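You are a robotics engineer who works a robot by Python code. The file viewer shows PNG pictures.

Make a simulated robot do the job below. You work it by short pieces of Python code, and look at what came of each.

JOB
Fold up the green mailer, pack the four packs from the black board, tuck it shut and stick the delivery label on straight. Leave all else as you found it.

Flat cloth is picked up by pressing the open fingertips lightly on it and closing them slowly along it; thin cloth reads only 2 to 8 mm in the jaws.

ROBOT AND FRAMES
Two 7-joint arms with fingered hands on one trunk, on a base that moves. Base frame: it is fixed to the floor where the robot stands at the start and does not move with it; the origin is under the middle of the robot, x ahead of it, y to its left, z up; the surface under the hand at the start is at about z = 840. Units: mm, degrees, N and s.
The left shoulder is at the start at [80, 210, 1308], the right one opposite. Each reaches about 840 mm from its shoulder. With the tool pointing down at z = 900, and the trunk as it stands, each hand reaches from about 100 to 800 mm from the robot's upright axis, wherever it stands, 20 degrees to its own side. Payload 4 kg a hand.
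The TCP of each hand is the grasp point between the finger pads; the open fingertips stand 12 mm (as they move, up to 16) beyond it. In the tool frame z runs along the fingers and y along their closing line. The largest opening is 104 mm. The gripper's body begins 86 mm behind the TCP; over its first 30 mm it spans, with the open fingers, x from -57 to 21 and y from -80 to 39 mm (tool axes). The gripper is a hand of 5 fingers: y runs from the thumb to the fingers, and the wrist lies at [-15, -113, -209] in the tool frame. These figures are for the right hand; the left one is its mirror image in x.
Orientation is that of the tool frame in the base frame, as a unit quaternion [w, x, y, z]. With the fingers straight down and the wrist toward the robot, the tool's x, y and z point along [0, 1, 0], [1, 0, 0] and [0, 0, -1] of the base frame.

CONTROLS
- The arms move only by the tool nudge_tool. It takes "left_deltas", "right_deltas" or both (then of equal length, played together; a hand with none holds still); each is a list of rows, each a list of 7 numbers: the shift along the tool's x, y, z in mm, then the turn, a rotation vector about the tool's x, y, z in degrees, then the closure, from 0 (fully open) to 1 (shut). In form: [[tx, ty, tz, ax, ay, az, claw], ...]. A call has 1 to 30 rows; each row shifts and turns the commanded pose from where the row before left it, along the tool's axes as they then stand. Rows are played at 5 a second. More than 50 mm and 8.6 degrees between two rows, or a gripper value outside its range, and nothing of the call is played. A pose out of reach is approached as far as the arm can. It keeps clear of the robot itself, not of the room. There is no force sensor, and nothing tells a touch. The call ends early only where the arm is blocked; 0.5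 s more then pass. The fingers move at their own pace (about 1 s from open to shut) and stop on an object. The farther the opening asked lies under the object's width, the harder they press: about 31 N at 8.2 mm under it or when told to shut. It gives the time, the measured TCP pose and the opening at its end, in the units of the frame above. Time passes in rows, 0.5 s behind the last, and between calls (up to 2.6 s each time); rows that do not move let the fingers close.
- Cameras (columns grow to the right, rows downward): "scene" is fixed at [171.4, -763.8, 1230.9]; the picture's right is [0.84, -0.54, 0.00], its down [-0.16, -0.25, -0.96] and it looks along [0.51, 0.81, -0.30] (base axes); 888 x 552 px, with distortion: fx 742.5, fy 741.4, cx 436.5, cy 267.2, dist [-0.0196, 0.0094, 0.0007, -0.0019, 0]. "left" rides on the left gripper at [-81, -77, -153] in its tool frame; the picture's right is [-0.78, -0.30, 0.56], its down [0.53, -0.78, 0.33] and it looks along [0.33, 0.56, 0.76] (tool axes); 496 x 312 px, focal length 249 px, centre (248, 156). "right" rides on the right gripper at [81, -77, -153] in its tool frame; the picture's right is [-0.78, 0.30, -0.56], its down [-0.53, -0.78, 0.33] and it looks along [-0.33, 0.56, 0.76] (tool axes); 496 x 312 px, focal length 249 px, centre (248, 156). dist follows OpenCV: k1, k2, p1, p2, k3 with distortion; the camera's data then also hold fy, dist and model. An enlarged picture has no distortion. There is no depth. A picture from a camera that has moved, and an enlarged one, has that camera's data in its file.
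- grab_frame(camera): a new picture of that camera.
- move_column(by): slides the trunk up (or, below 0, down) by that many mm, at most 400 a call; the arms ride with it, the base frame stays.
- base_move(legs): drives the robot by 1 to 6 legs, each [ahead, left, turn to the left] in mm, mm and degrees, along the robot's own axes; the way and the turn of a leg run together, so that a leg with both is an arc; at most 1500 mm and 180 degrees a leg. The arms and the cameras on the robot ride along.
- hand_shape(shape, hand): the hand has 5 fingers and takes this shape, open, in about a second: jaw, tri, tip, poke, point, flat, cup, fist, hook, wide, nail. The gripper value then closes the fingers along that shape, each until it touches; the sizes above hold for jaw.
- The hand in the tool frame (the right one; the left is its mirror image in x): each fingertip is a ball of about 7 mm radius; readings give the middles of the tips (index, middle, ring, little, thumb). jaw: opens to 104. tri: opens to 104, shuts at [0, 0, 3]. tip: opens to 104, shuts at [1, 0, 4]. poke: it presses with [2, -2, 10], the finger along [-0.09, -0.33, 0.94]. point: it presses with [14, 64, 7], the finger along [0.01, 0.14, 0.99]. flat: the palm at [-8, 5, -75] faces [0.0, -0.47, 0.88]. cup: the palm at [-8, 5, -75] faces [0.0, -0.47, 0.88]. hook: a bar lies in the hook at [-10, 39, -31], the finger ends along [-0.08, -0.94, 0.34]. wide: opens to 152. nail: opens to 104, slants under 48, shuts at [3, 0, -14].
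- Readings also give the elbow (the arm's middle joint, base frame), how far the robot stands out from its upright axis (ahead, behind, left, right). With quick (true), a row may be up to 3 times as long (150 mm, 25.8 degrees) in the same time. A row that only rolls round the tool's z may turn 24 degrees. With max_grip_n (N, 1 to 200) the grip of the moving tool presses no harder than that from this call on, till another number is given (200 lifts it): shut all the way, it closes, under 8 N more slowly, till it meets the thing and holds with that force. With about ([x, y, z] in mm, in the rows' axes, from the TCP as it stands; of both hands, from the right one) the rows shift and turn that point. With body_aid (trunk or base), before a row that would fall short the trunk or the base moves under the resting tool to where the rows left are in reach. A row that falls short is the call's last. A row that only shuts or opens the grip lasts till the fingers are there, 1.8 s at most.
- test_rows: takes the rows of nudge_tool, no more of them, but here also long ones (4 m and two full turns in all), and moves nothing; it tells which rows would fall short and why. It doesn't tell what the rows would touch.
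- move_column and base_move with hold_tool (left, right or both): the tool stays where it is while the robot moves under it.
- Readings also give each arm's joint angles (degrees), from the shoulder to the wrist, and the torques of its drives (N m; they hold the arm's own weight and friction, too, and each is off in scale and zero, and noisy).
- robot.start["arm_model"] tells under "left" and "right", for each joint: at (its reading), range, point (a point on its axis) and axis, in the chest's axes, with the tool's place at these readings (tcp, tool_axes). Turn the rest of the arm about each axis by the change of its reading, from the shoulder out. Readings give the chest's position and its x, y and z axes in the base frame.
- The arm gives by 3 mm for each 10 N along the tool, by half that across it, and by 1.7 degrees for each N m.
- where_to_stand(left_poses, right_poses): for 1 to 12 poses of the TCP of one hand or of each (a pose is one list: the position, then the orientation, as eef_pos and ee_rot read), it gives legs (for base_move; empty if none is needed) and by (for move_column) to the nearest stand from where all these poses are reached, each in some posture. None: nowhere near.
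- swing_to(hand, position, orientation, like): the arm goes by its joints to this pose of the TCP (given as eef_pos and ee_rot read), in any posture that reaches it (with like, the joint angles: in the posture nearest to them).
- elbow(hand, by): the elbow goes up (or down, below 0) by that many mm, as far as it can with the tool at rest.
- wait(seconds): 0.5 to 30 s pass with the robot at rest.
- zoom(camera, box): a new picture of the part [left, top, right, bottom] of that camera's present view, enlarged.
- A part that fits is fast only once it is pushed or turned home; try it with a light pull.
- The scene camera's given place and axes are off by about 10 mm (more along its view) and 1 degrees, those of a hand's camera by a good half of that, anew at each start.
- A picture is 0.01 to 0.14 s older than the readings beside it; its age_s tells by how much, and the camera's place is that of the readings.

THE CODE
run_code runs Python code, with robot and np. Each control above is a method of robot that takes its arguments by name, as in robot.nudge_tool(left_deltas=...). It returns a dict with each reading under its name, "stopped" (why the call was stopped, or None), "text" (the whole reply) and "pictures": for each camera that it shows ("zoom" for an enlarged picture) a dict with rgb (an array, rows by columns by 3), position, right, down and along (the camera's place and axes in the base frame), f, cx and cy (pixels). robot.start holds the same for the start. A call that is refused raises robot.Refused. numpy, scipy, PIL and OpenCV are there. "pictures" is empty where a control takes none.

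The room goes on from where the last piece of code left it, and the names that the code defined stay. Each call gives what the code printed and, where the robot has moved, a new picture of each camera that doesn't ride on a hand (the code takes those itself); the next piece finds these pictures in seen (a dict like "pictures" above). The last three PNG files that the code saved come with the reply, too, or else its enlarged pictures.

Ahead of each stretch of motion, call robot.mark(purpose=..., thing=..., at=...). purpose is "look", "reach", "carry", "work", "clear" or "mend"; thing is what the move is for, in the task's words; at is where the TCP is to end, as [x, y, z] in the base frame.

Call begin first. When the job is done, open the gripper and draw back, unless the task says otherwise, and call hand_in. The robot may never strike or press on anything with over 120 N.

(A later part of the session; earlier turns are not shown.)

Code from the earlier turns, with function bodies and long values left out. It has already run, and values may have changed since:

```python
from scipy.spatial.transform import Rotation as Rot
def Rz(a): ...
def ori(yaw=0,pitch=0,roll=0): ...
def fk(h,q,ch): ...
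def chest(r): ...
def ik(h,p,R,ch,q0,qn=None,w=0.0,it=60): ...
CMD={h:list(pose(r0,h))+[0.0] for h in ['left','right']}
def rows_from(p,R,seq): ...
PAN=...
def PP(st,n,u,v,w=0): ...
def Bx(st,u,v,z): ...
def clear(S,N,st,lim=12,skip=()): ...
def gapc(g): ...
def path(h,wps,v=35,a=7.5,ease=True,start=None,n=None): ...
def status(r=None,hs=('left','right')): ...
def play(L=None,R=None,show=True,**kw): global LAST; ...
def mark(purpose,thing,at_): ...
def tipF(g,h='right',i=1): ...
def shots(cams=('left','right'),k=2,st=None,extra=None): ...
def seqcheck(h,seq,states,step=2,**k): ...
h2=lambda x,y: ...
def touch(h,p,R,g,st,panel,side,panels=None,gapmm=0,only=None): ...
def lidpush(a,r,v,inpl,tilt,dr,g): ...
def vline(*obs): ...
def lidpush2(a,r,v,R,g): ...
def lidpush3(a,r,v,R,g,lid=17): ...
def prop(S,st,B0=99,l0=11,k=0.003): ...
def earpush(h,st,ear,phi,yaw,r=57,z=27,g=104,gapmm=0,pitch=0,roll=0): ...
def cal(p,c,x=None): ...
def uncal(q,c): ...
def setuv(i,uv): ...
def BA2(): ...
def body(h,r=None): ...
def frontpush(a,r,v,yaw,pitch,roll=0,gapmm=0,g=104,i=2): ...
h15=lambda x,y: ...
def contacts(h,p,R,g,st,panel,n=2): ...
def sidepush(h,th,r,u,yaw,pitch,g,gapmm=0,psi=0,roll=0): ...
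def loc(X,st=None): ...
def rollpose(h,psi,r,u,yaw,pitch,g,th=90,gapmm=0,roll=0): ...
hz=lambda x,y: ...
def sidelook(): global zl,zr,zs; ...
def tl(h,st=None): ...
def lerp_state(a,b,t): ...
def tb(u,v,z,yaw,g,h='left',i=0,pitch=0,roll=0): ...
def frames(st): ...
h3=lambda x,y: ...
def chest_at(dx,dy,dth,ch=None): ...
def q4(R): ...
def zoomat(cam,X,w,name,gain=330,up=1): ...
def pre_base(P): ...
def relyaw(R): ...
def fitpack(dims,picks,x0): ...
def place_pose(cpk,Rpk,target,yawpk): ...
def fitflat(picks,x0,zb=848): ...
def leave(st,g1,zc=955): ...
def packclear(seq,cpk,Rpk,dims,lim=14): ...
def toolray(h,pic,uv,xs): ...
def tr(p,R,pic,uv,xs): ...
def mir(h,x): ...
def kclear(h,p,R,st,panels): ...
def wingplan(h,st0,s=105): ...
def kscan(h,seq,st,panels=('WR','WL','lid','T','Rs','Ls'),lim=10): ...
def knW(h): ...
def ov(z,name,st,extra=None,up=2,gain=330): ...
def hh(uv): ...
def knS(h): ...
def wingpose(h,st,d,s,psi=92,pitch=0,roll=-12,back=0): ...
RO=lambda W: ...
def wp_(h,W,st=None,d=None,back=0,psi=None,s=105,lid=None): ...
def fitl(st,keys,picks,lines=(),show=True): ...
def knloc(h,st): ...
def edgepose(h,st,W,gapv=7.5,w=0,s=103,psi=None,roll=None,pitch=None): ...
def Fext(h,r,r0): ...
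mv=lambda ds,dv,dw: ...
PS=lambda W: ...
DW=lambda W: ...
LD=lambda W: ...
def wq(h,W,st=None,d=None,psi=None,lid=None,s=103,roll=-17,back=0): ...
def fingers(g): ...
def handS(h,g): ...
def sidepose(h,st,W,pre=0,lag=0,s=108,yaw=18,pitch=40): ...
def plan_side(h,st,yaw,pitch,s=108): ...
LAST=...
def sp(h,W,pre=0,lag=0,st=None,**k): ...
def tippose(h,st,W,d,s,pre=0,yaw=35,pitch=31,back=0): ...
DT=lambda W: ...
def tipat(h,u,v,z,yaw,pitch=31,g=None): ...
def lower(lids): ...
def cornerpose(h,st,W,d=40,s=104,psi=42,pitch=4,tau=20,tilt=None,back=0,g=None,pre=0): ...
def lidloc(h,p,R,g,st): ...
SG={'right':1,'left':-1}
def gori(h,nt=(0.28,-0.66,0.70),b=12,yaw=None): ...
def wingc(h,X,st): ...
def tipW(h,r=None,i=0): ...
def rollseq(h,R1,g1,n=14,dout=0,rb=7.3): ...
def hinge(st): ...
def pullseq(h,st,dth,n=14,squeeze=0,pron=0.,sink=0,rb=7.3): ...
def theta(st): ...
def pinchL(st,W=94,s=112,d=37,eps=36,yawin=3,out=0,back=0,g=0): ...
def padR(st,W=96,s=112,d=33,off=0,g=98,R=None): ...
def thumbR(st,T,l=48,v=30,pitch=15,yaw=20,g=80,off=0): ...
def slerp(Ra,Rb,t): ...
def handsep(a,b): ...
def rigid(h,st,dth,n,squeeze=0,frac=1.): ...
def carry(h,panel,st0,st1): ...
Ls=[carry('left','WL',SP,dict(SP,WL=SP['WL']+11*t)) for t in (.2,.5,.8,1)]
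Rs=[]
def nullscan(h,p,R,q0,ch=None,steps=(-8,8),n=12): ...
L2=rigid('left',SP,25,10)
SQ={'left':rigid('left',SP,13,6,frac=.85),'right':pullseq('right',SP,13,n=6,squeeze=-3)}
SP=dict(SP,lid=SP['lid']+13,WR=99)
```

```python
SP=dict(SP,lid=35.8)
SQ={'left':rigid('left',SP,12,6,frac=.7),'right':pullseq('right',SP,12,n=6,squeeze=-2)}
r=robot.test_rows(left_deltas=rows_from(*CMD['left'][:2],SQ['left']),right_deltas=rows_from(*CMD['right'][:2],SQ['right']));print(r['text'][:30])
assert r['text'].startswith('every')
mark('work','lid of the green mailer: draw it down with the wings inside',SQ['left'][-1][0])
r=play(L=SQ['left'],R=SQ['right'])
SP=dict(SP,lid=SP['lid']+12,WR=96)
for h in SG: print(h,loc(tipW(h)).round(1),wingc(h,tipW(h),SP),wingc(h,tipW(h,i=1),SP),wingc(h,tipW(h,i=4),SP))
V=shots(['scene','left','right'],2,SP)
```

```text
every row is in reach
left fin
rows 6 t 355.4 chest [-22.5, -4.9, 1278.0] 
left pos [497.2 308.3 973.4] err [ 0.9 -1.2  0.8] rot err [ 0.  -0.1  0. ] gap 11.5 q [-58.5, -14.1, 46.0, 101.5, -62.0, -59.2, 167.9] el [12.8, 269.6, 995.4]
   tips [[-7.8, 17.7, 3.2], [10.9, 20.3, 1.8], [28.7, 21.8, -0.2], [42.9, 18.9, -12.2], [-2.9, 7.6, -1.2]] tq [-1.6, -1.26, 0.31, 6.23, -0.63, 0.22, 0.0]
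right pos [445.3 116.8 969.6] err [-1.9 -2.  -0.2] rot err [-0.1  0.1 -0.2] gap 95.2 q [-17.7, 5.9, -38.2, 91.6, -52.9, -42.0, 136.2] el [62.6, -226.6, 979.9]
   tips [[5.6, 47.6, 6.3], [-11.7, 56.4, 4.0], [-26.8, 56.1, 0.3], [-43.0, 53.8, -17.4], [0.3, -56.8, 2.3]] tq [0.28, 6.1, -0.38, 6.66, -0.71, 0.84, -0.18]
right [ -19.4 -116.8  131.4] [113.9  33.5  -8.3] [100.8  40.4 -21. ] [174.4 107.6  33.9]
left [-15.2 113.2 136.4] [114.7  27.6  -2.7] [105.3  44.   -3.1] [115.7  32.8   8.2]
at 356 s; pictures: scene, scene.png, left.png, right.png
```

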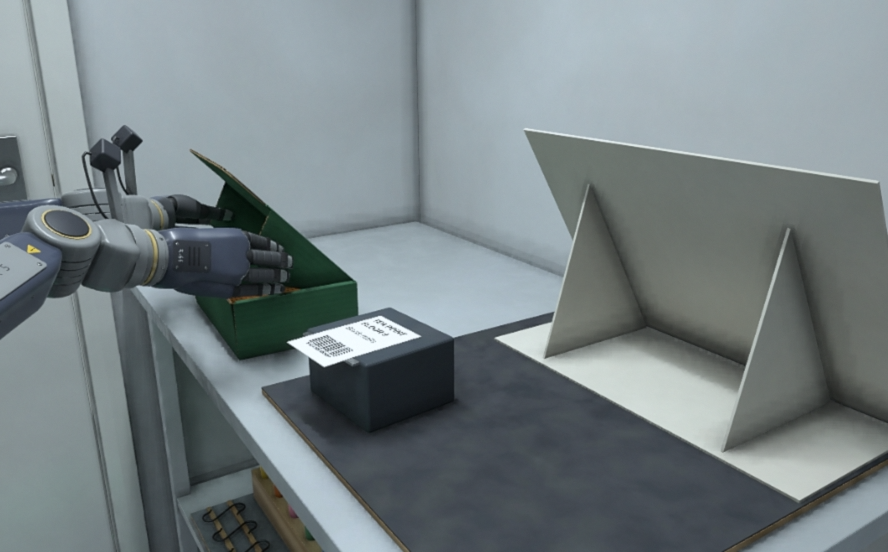

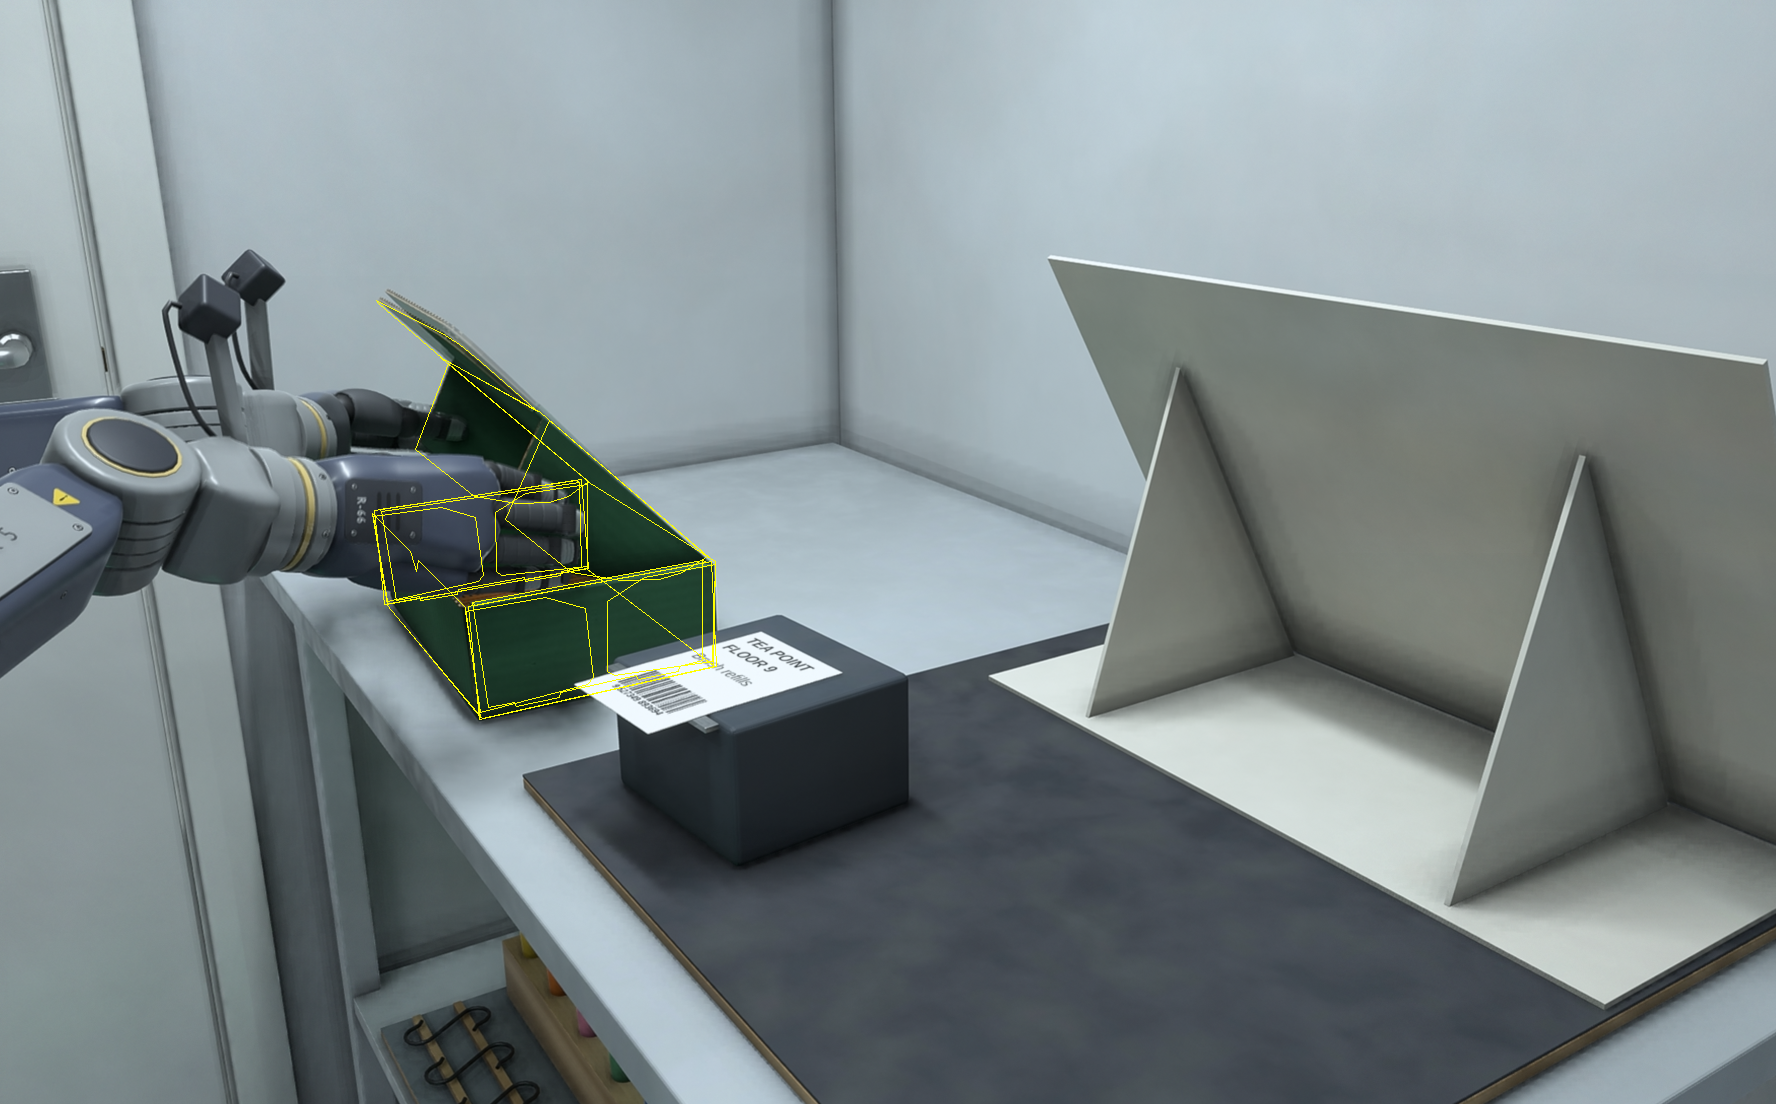

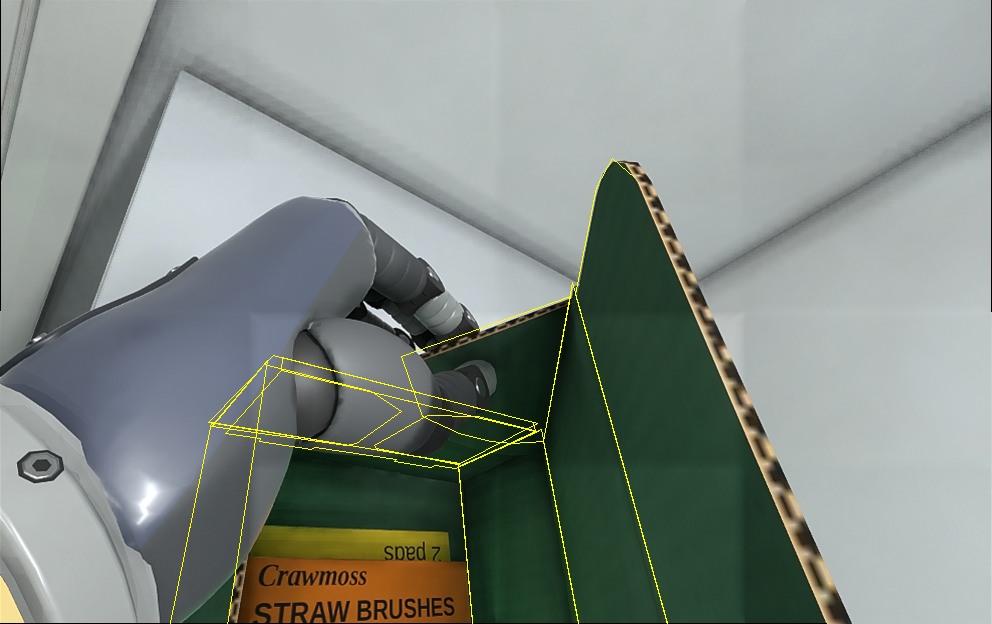

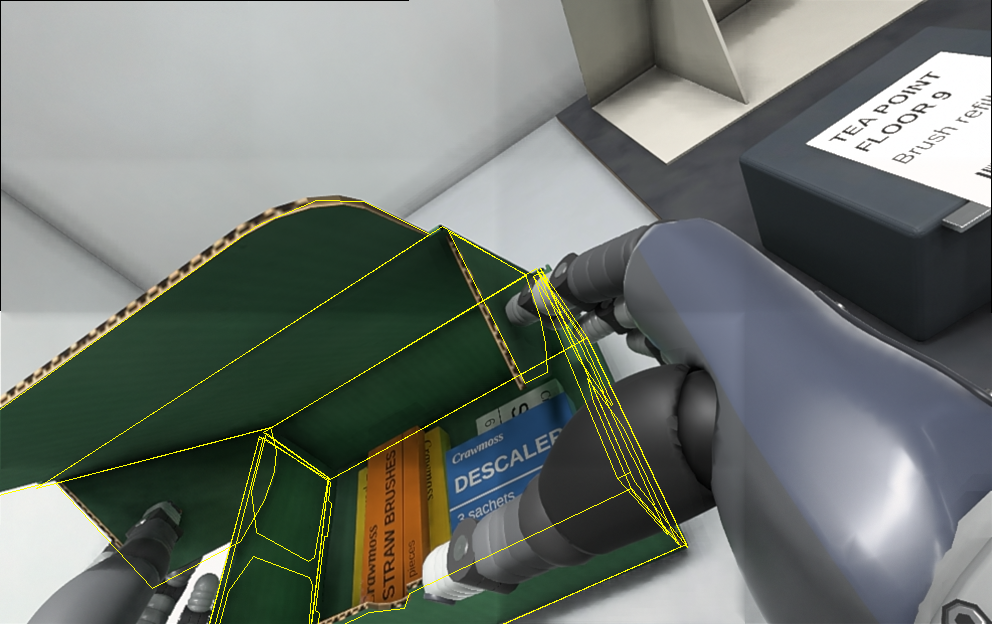

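```python
SP=dict(SP,WR=88.5)
def thumbR(st,T,l=50,v=35,pitch=15,yaw=10,g=80,off=0):
    R=Rz(st['yaw'])@ori(yaw,pitch,0)
    return PP(dict(st,T=T),'T',307+l,v,-9.2-off)-R@tipF(g,'right',4),R,gapc(g)
oth=body('left')
tg=thumbR(SP,0,off=5);R0=CMD['right'][1]
print(np.degrees(Rot.from_matrix(tg[1]@R0.T).magnitude()))
def at_idx(u,v,z,R,g): return Bx(SP,u,v,z)-R@tipF(g,'right',0),R,gapc(g)
w1=at_idx(-28,-150,185,slerp(R0,tg[1],.2),94)
w2=at_idx(-10,-110,295,slerp(R0,tg[1],.6),86)
w3=thumbR(SP,0,off=32,v=5);w3=(w3[0]+[-8,0,8],slerp(R0,tg[1],.93),w3[2])
AR=path('right',[w1,w2,w3,tg],v=36,a=7.5);print(len(AR))
o=seqcheck('right',AR,SP,step=1,w=.0001,other=oth,lim=16)
FR_=[thumbR(SP,T) for T in range(0,71,10)]
o=seqcheck('right',FR_,[dict(SP,T=T) for T in range(0,71,10)],step=2,w=.0001,other=oth,q0=o[-1][0])
for T in (50,60,65,70,75): print(T,clear(*oth,dict(SP,T=T),12,skip=[k for k in PAN if k!='T']))
r=robot.test_rows(right_deltas=rows_from(*CMD['right'][:2],AR+FR_));print(r['text'][:300])
```

```text
75.0034179659938
14
0        [-17   5 -38  94 -49 -42 129]  el [  60 -228  978] wr [ 240    4 1042] ['WR:idx_tip 7'] other th_tip-wrist 48
1        [-15   3 -37 101 -42 -44 115]  el [  49 -230  978] wr [ 235  -12 1068] [] other th_tip-wrist 54
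2        [-14   4 -36 107 -34 -51 100]  el [  54 -229  978] wr [ 235  -23 1102] [] other th_tip-fore 55
3        [-15  11 -37 110 -28 -61  90]  el [  86 -222  980] wr [ 241  -20 1140] [] other th_tip-fore 57
4        [-17  20 -37 111 -22 -72  82]  el [ 131 -210  990] wr [ 249  -13 1184] [] other th_tip-fore 66
5        [-19  29 -36 110 -17 -82  76]  el [ 176 -193 1009] wr [ 259   -2 1225] [] other th_tip-fore 80
6        [-21  37 -35 107 -14 -89  70]  el [ 208 -177 1030] wr [ 270   13 1255] [] other th_tip-fore 93
7        [-23  42 -35 102 -12 -91  66]  el [ 227 -165 1046] wr [ 283   31 1267] [] other th_tip-cam 90
8        [-26  48 -35  93 -10 -91  63]  el [ 246 -146 1067] wr [ 305   64 1274] [] other th_tip-cam 80
9        [-30  55 -35  80  -9 -88  61]  el [ 262 -122 1094] wr [ 331  105 1279] [] other th_tip-cam 73
10       [-34  62 -35  67  -7 -84  58]  el [ 270  -94 1123] wr [ 352  147 1282] [] other th-cam 74
11       [-39  67 -36  56  -7 -82  57]  el [ 270  -69 1147] wr [ 360  184 1281] [] other th-cam 73
12       [-42  68 -37  50  -8 -80  57]  el [ 263  -55 1153] wr [ 355  208 1268] ['T:th_tip 15'] other th-cam 65
13       [-44  69 -37  47  -8 -79  57]  el [ 259  -48 1154] wr [ 351  218 1260] ['T:th_tip 5'] other wrist-cam 58
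0        [-44  68 -37  48  -9 -79  58]  el [ 257  -49 1151] wr [ 347  218 1256] ['T:th_tip 0'] other wrist-cam 54
2        [-44  65 -37  50 -10 -80  59]  el [ 252  -51 1139] wr [ 335  218 1244] ['T:th_tip 0'] other wrist-cam 39
4        [-45  63 -37  52 -11 -80  60]  el [ 247  -54 1129] wr [ 327  219 1228] ['T:th_tip 0'] other wrist-cam 23
6        [-45  61 -38  51 -12 -79  62]  el [ 243  -57 1121] wr [ 325  219 1211] ['T:th_tip 0'] other wrist-cam 5
7        [-45  61 -37  50 -13 -78  62]  el [ 242  -57 1118] wr [ 326  219 1202] ['T:th_tip 0'] other wrist-cam -3
50 ['T:thb 10']
60 ['T:thb 0']
65 ['T:thb -5']
70 ['T:thb -7']
75 ['T:thb -11']
every row is in reach
right fingertips at the last pose, as now bent (base frame): [[531.0, 269.0, 1035.0], [540.0, 254.0, 1039.0], [542.0, 238.0, 1043.0], [538.0, 222.0, 1060.0], [430.0, 249.0, 1012.0]]
at 356 s; pictures: scene
```

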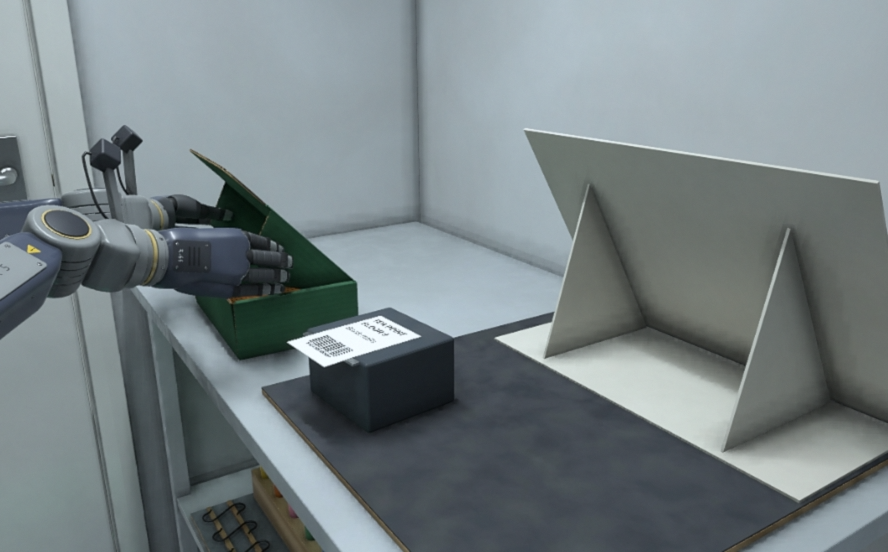

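```python
KW=dict(v=25,pitch=3,yaw=16,g=100)
tg=thumbR(SP,0,l=59,off=5,**KW)
w1=at_idx(-26,-152,185,slerp(R0,tg[1],.18),98)
w2=at_idx(0,-110,288,slerp(R0,tg[1],.58),100)
w3=thumbR(SP,0,l=59,off=28,**dict(KW,v=-5));w3=(w3[0]+[-10,0,8],slerp(R0,tg[1],.93),w3[2])
AR=path('right',[w1,w2,w3,tg],v=36,a=7.5);print(len(AR))
o=seqcheck('right',AR,SP,step=1,w=.0001,other=oth,lim=16)
FR_=[thumbR(SP,T,l=59-T*.15,**KW) for T in range(0,57,8)]
o=seqcheck('right',FR_,[dict(SP,T=T) for T in range(0,57,8)],step=2,w=.0001,other=oth,q0=o[-1][0])
r=robot.test_rows(right_deltas=rows_from(*CMD['right'][:2],AR+FR_));print(r['text'][:300])
```

```text
14
0        [-16   5 -37  95 -48 -42 128]  el [  59 -228  978] wr [ 240    2 1044] ['WR:idx_tip 8'] other th_tip-wrist 48
1        [-14   3 -36 102 -38 -44 111]  el [  46 -231  978] wr [ 237  -19 1072] [] other th_tip-fore 54
2        [-13   4 -35 108 -28 -51  95]  el [  54 -229  978] wr [ 240  -33 1109] [] other th_tip-fore 54
3        [-13  11 -35 111 -21 -61  85]  el [  89 -223  981] wr [ 249  -32 1149] [] other th_tip-fore 57
4        [-14  21 -35 112 -14 -73  78]  el [ 135 -212  992] wr [ 262  -28 1193] [] other th_tip-fore 66
5        [-16  30 -34 111  -8 -82  72]  el [ 181 -199 1011] wr [ 276  -20 1233] [] other th_tip-fore 79
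6        [-17  38 -33 107  -3 -89  67]  el [ 215 -185 1033] wr [ 291   -8 1263] [] other th_tip-fore 91
7        [-19  44 -32 102   0 -92  63]  el [ 237 -174 1052] wr [ 307    9 1280] [] other th_tip-fore 96
8        [-22  51 -33  92   2 -92  59]  el [ 258 -157 1075] wr [ 332   40 1291] [] other th_tip-cam 85
9        [-26  58 -33  79   5 -90  55]  el [ 275 -131 1106] wr [ 362   82 1299] [] other th_tip-cam 73
10       [-31  66 -33  64   6 -86  51]  el [ 284 -101 1140] wr [ 387  129 1304] [] other th_tip-cam 68
11       [-37  72 -34  50   7 -83  47]  el [ 283  -71 1170] wr [ 400  170 1305] [] other th_tip-cam 65
12       [-41  74 -34  41   7 -80  46]  el [ 276  -53 1182] wr [ 400  197 1295] ['T:th_tip 13'] other th_tip-cam 60
13       [-43  75 -34  38   6 -78  45]  el [ 271  -44 1186] wr [ 398  209 1287] ['T:th_tip 5'] other th_tip-cam 58
0        [-43  74 -34  39   6 -79  46]  el [ 270  -45 1182] wr [ 395  209 1284] ['T:th_tip 0'] other th-cam 55
2        [-43  72 -34  41   5 -79  47]  el [ 267  -48 1169] wr [ 385  209 1271] ['T:th_tip 0'] other th-cam 47
4        [-43  70 -35  43   4 -79  48]  el [ 263  -50 1159] wr [ 379  210 1257] ['T:th_tip 0'] other th_tip-thb 42
6        [-43  68 -35  43   3 -78  49]  el [ 260  -52 1151] wr [ 377  210 1242] ['T:th_tip 0'] other th_tip-thb 30
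7        [-43  67 -34  43   2 -77  49]  el [ 259  -52 1148] wr [ 378  210 1235] ['T:th_tip 0'] other th_tip-thb 26
every row is in reach
right fingertips at the last pose, as now bent (base frame): [[538.0, 272.0, 1028.0], [550.0, 258.0, 1030.0], [554.0, 243.0, 1034.0], [556.0, 227.0, 1052.0], [438.0, 241.0, 1026.0]]
at 356 s; pictures: scene
```

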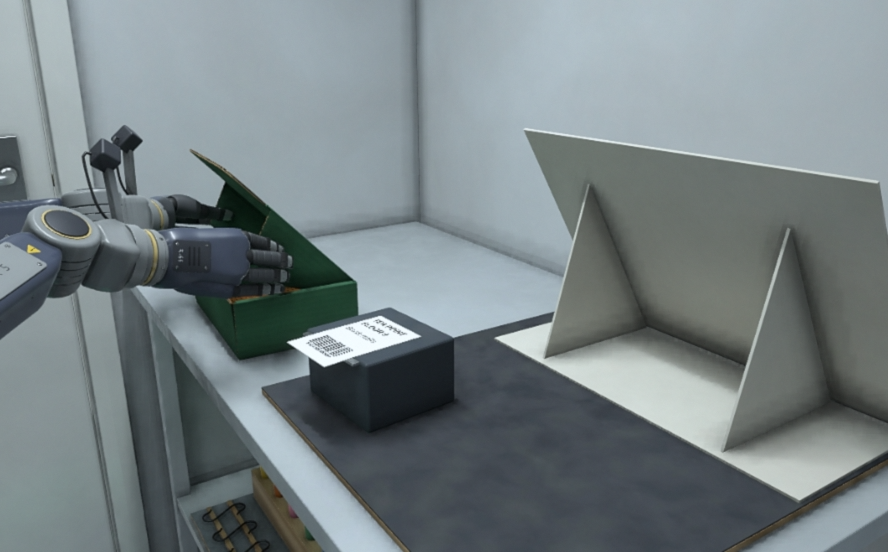

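```python
mark('reach','tuck flap of the green mailer',AR[-1][0])
r=play(R=AR);status(r,['left'])
V=shots(['scene','left','right'],2,SP)
```

```text
rows 14 t 359.0 chest [-22.0, -2.2, 1277.8] 
right pos [ 513.8  254.6 1083.6] err [-1.4  0.3 -0.7] rot err [-0.4 -0.1  0.1] gap 98.8 q [-41.5, 74.9, -37.7, 39.8, 8.5, -79.4, 46.8] el [275.9, -47.0, 1184.5]
   tips [[6.1, 56.3, 4.3], [-10.2, 57.5, 4.1], [-26.9, 56.7, -0.2], [-42.8, 54.0, -17.8], [-0.7, -58.6, 2.7]] tq [0.91, 17.08, 1.23, 4.37, -0.75, 0.64, 0.0]
left pos [494.8 308.  974.1] err [-1.5 -1.5  1.5] rot err [ 0.3 -0.2  0.1] gap 10.5 q [-58.4, -14.4, 45.6, 101.6, -62.5, -59.5, 168.5] el [9.8, 272.3, 990.2]
   tips [[-1.8, 17.9, 4.1], [10.7, 20.1, 1.4], [27.3, 21.4, 0.1], [42.9, 18.9, -12.2], [1.0, 6.1, -0.7]] tq [-1.39, -0.76, 0.61, 5.48, -0.43, 0.35, -0.1]
at 359 s; pictures: scene, scene.png, left.png, right.png
```

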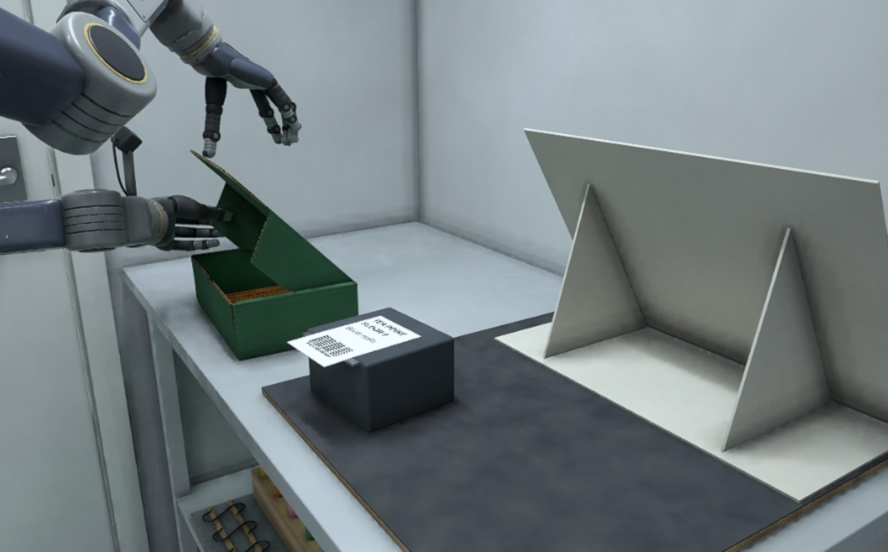

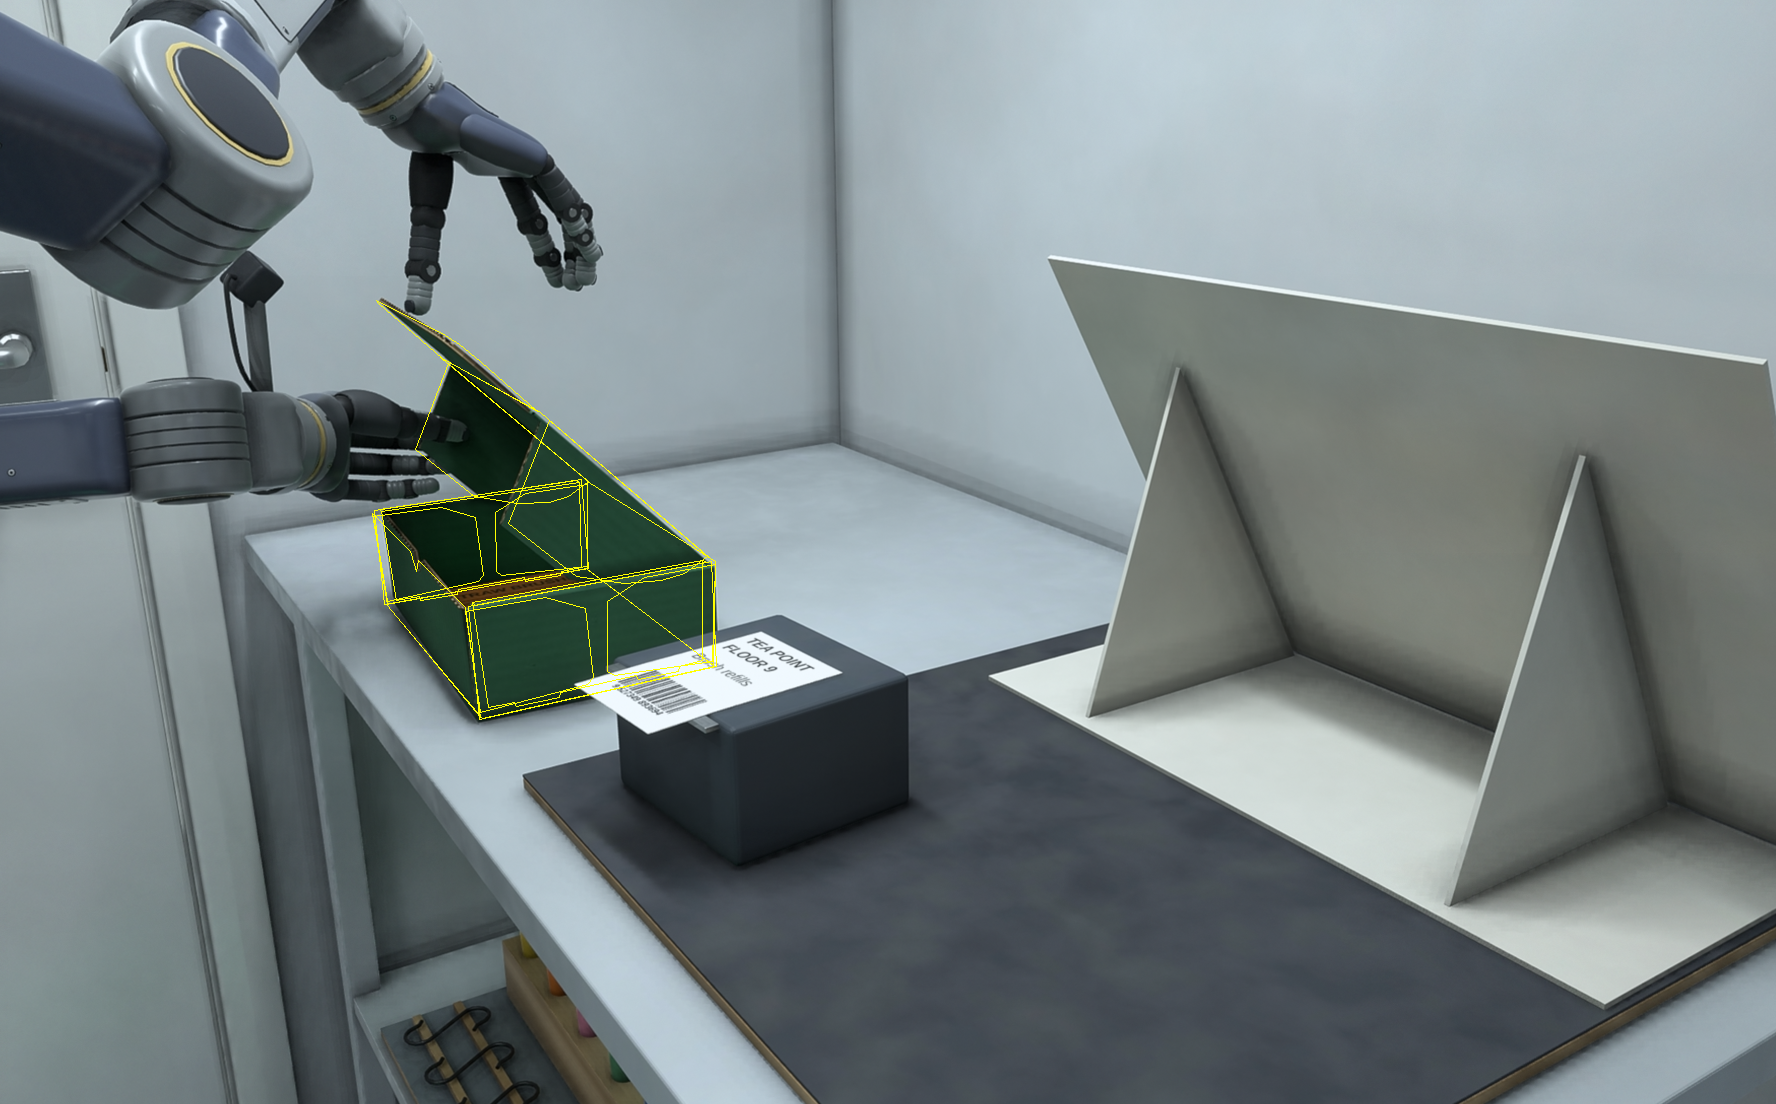

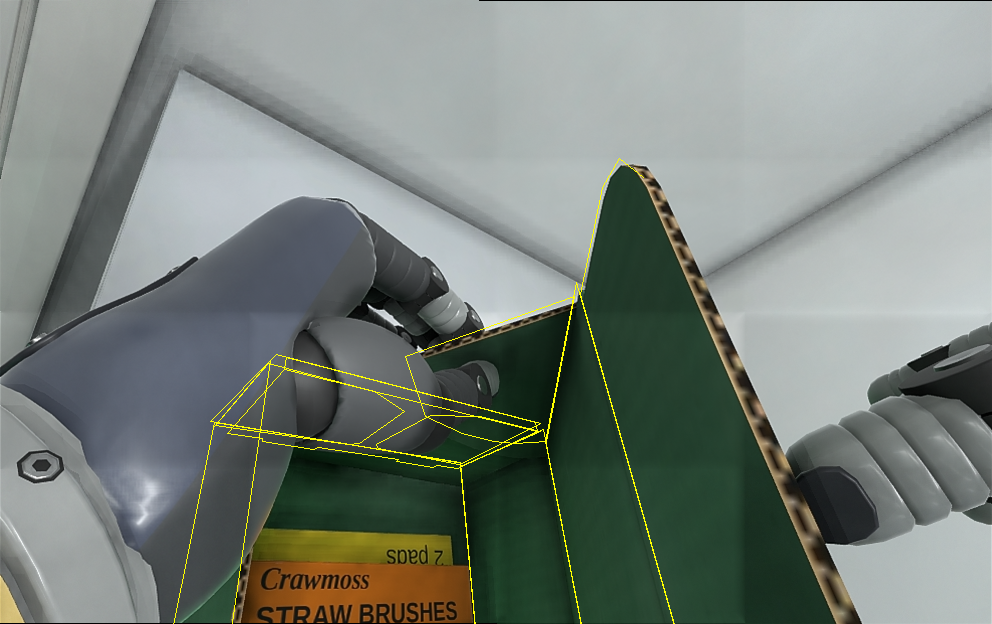

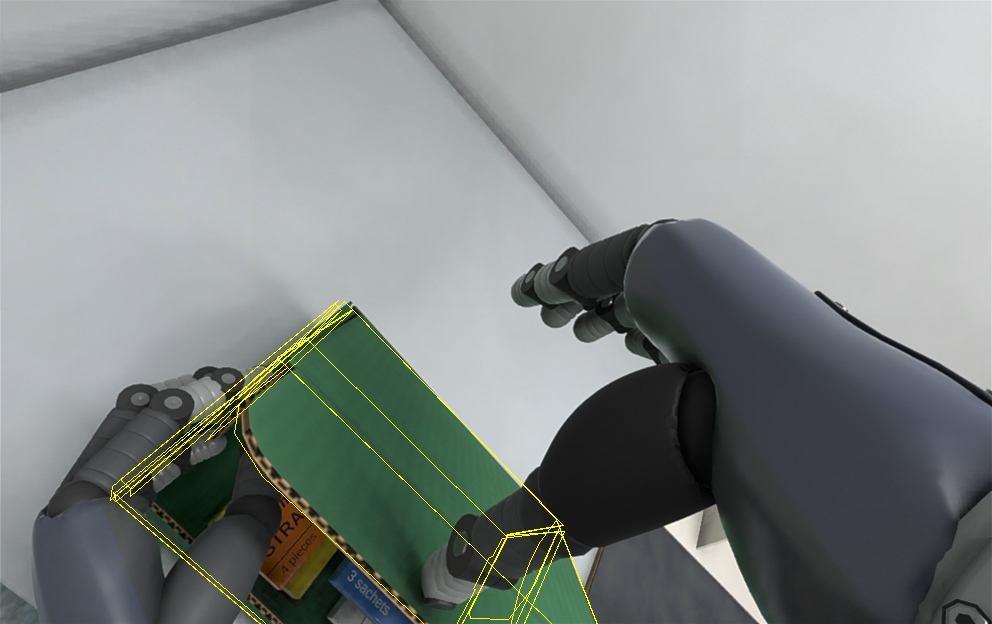

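```python
FR_=[thumbR(SP,T,l=58.5-T*.13,**KW) for T in (0,5,12,20,28,36,44,51,56)]
mark('work','tuck flap of the green mailer: fold it down',FR_[-1][0])
r=play(R=FR_);status(r,['left'])
SP=dict(SP,T=53)
V=shots(['scene','left','right'],2,SP)
```

```text
rows 9 t 361.3 chest [-20.3, -4.5, 1278.4] 
right pos [ 490.7  255.3 1033. ] err [-3.   0.3  0.7] rot err [-0.3  0.4  0.2] gap 95.4 q [-41.0, 68.6, -41.0, 44.3, 7.9, -78.2, 51.5] el [268.4, -59.0, 1153.9]
   tips [[6.1, 56.3, 4.3], [-10.2, 57.5, 4.1], [-26.9, 56.7, -0.2], [-42.8, 54.0, -17.8], [0.4, -59.2, 1.3]] tq [1.53, 13.69, 1.02, 3.35, -0.83, 0.39, -0.1]
left pos [497.1 309.1 971.6] err [ 0.8 -0.4 -1. ] rot err [-0.  -0.1 -0. ] gap 10.2 q [-58.4, -14.3, 45.8, 101.5, -62.2, -59.2, 168.4] el [11.3, 269.6, 992.4]
   tips [[-2.5, 15.6, 4.0], [11.8, 20.2, 3.1], [29.7, 22.9, -0.1], [42.9, 18.9, -12.2], [1.0, 6.1, -0.7]] tq [-0.81, -0.28, 1.91, 9.12, -2.06, 0.23, 0.11]
at 361 s; pictures: scene, scene.png, left.png, right.png
```

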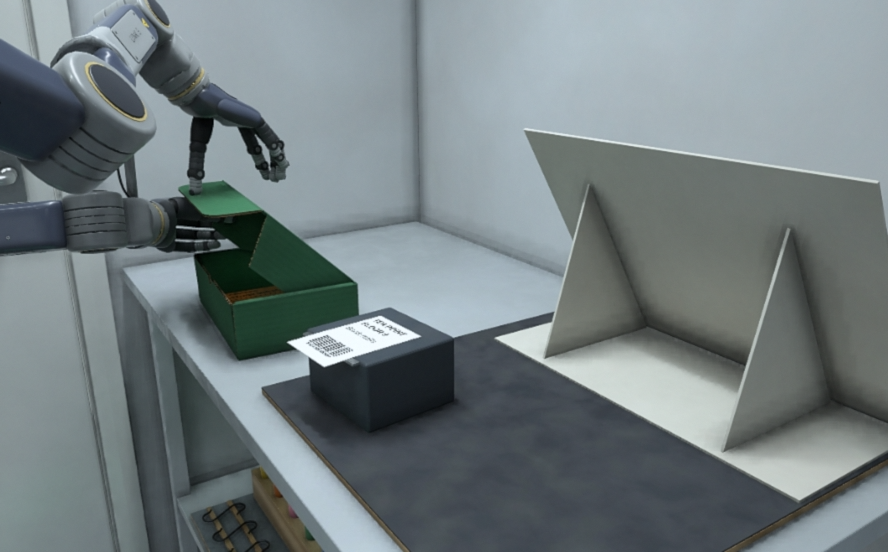

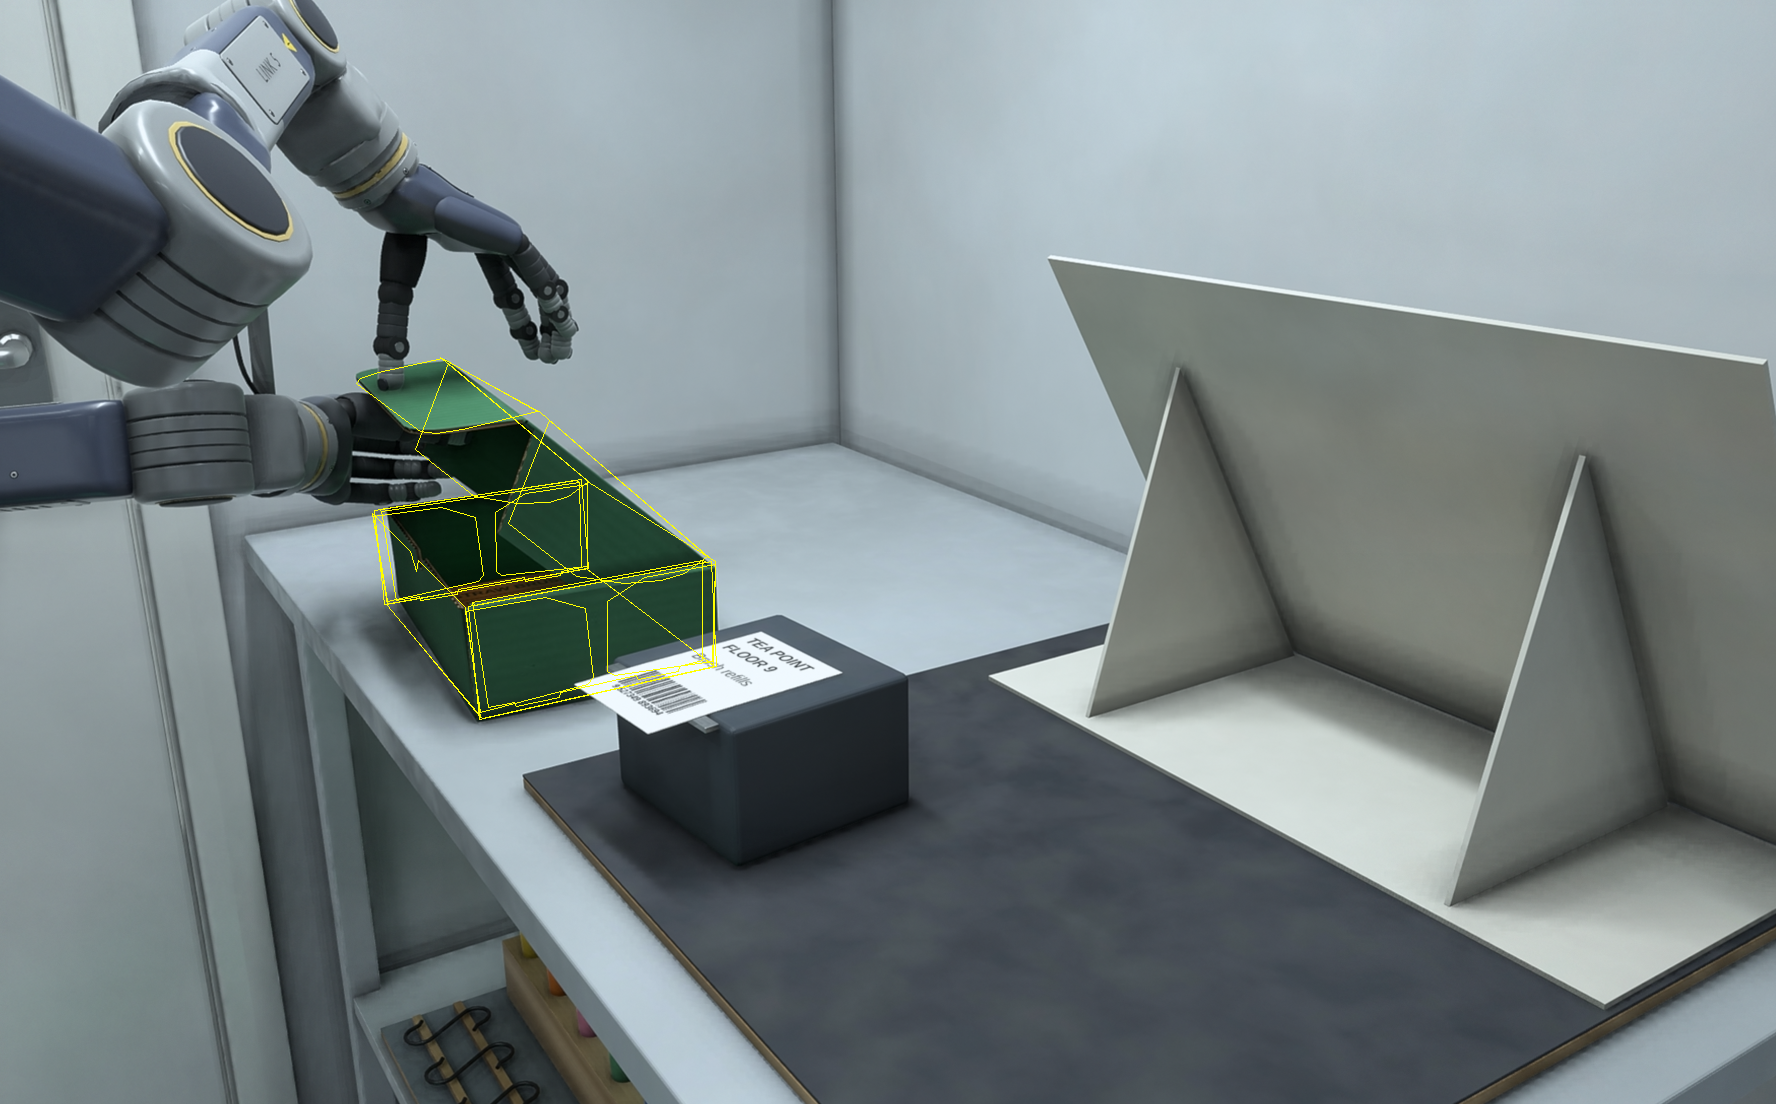

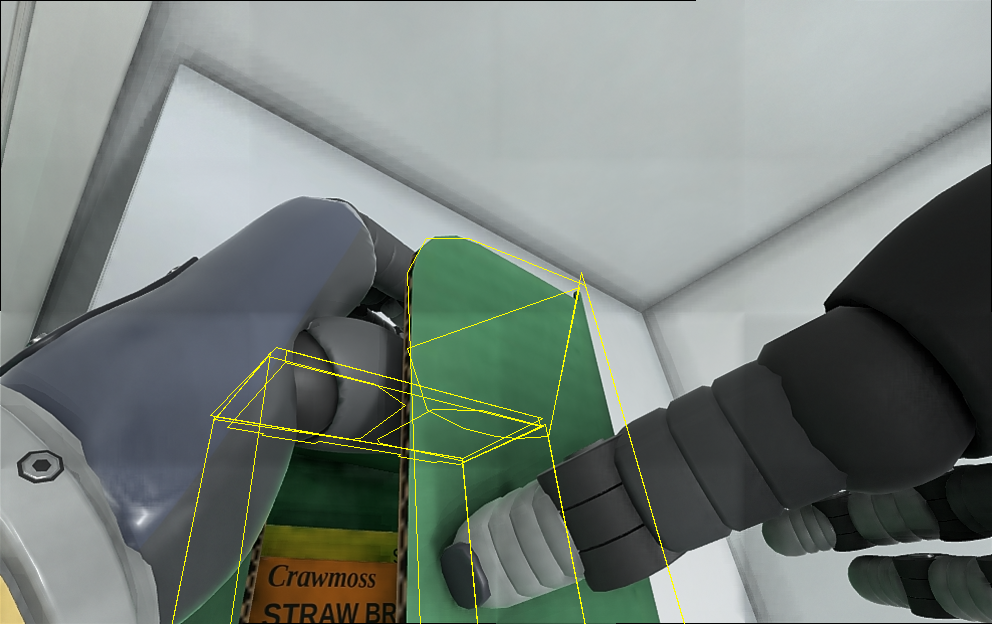

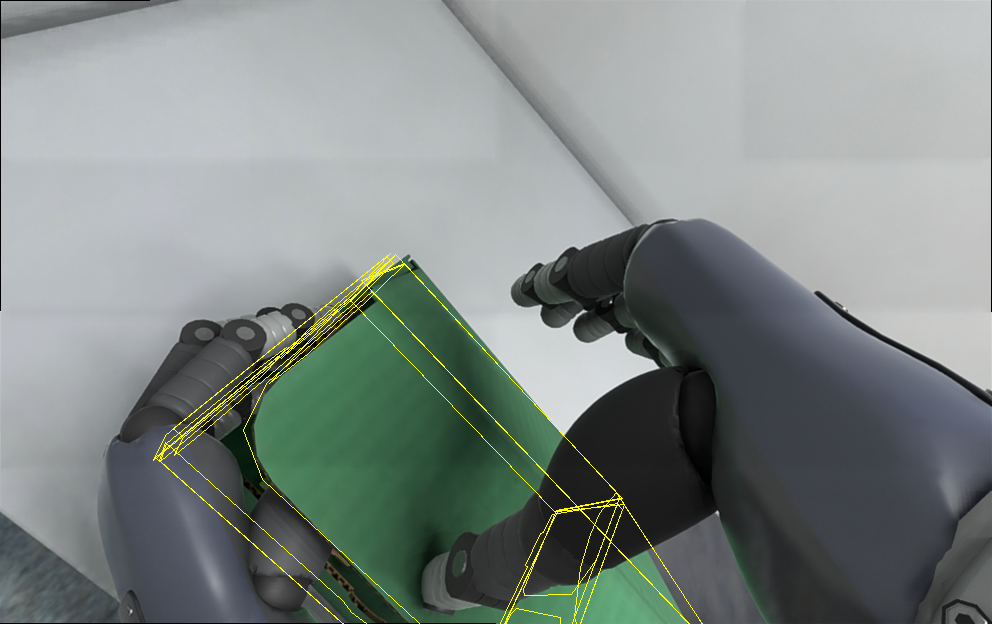

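```python
Z3=zoomat('scene',Bx(SP,-20,0,100),260,'z3.png',up=2)
Z4=zoomat('scene',Bx(SP,-70,60,165),110,'z4.png',up=1)
Z1=zoomat('right',Bx(SP,-85,70,165),150,'z1.png',up=2)
```

```text
at 361 s; pictures: z3.png, z4.png, z1.png
```

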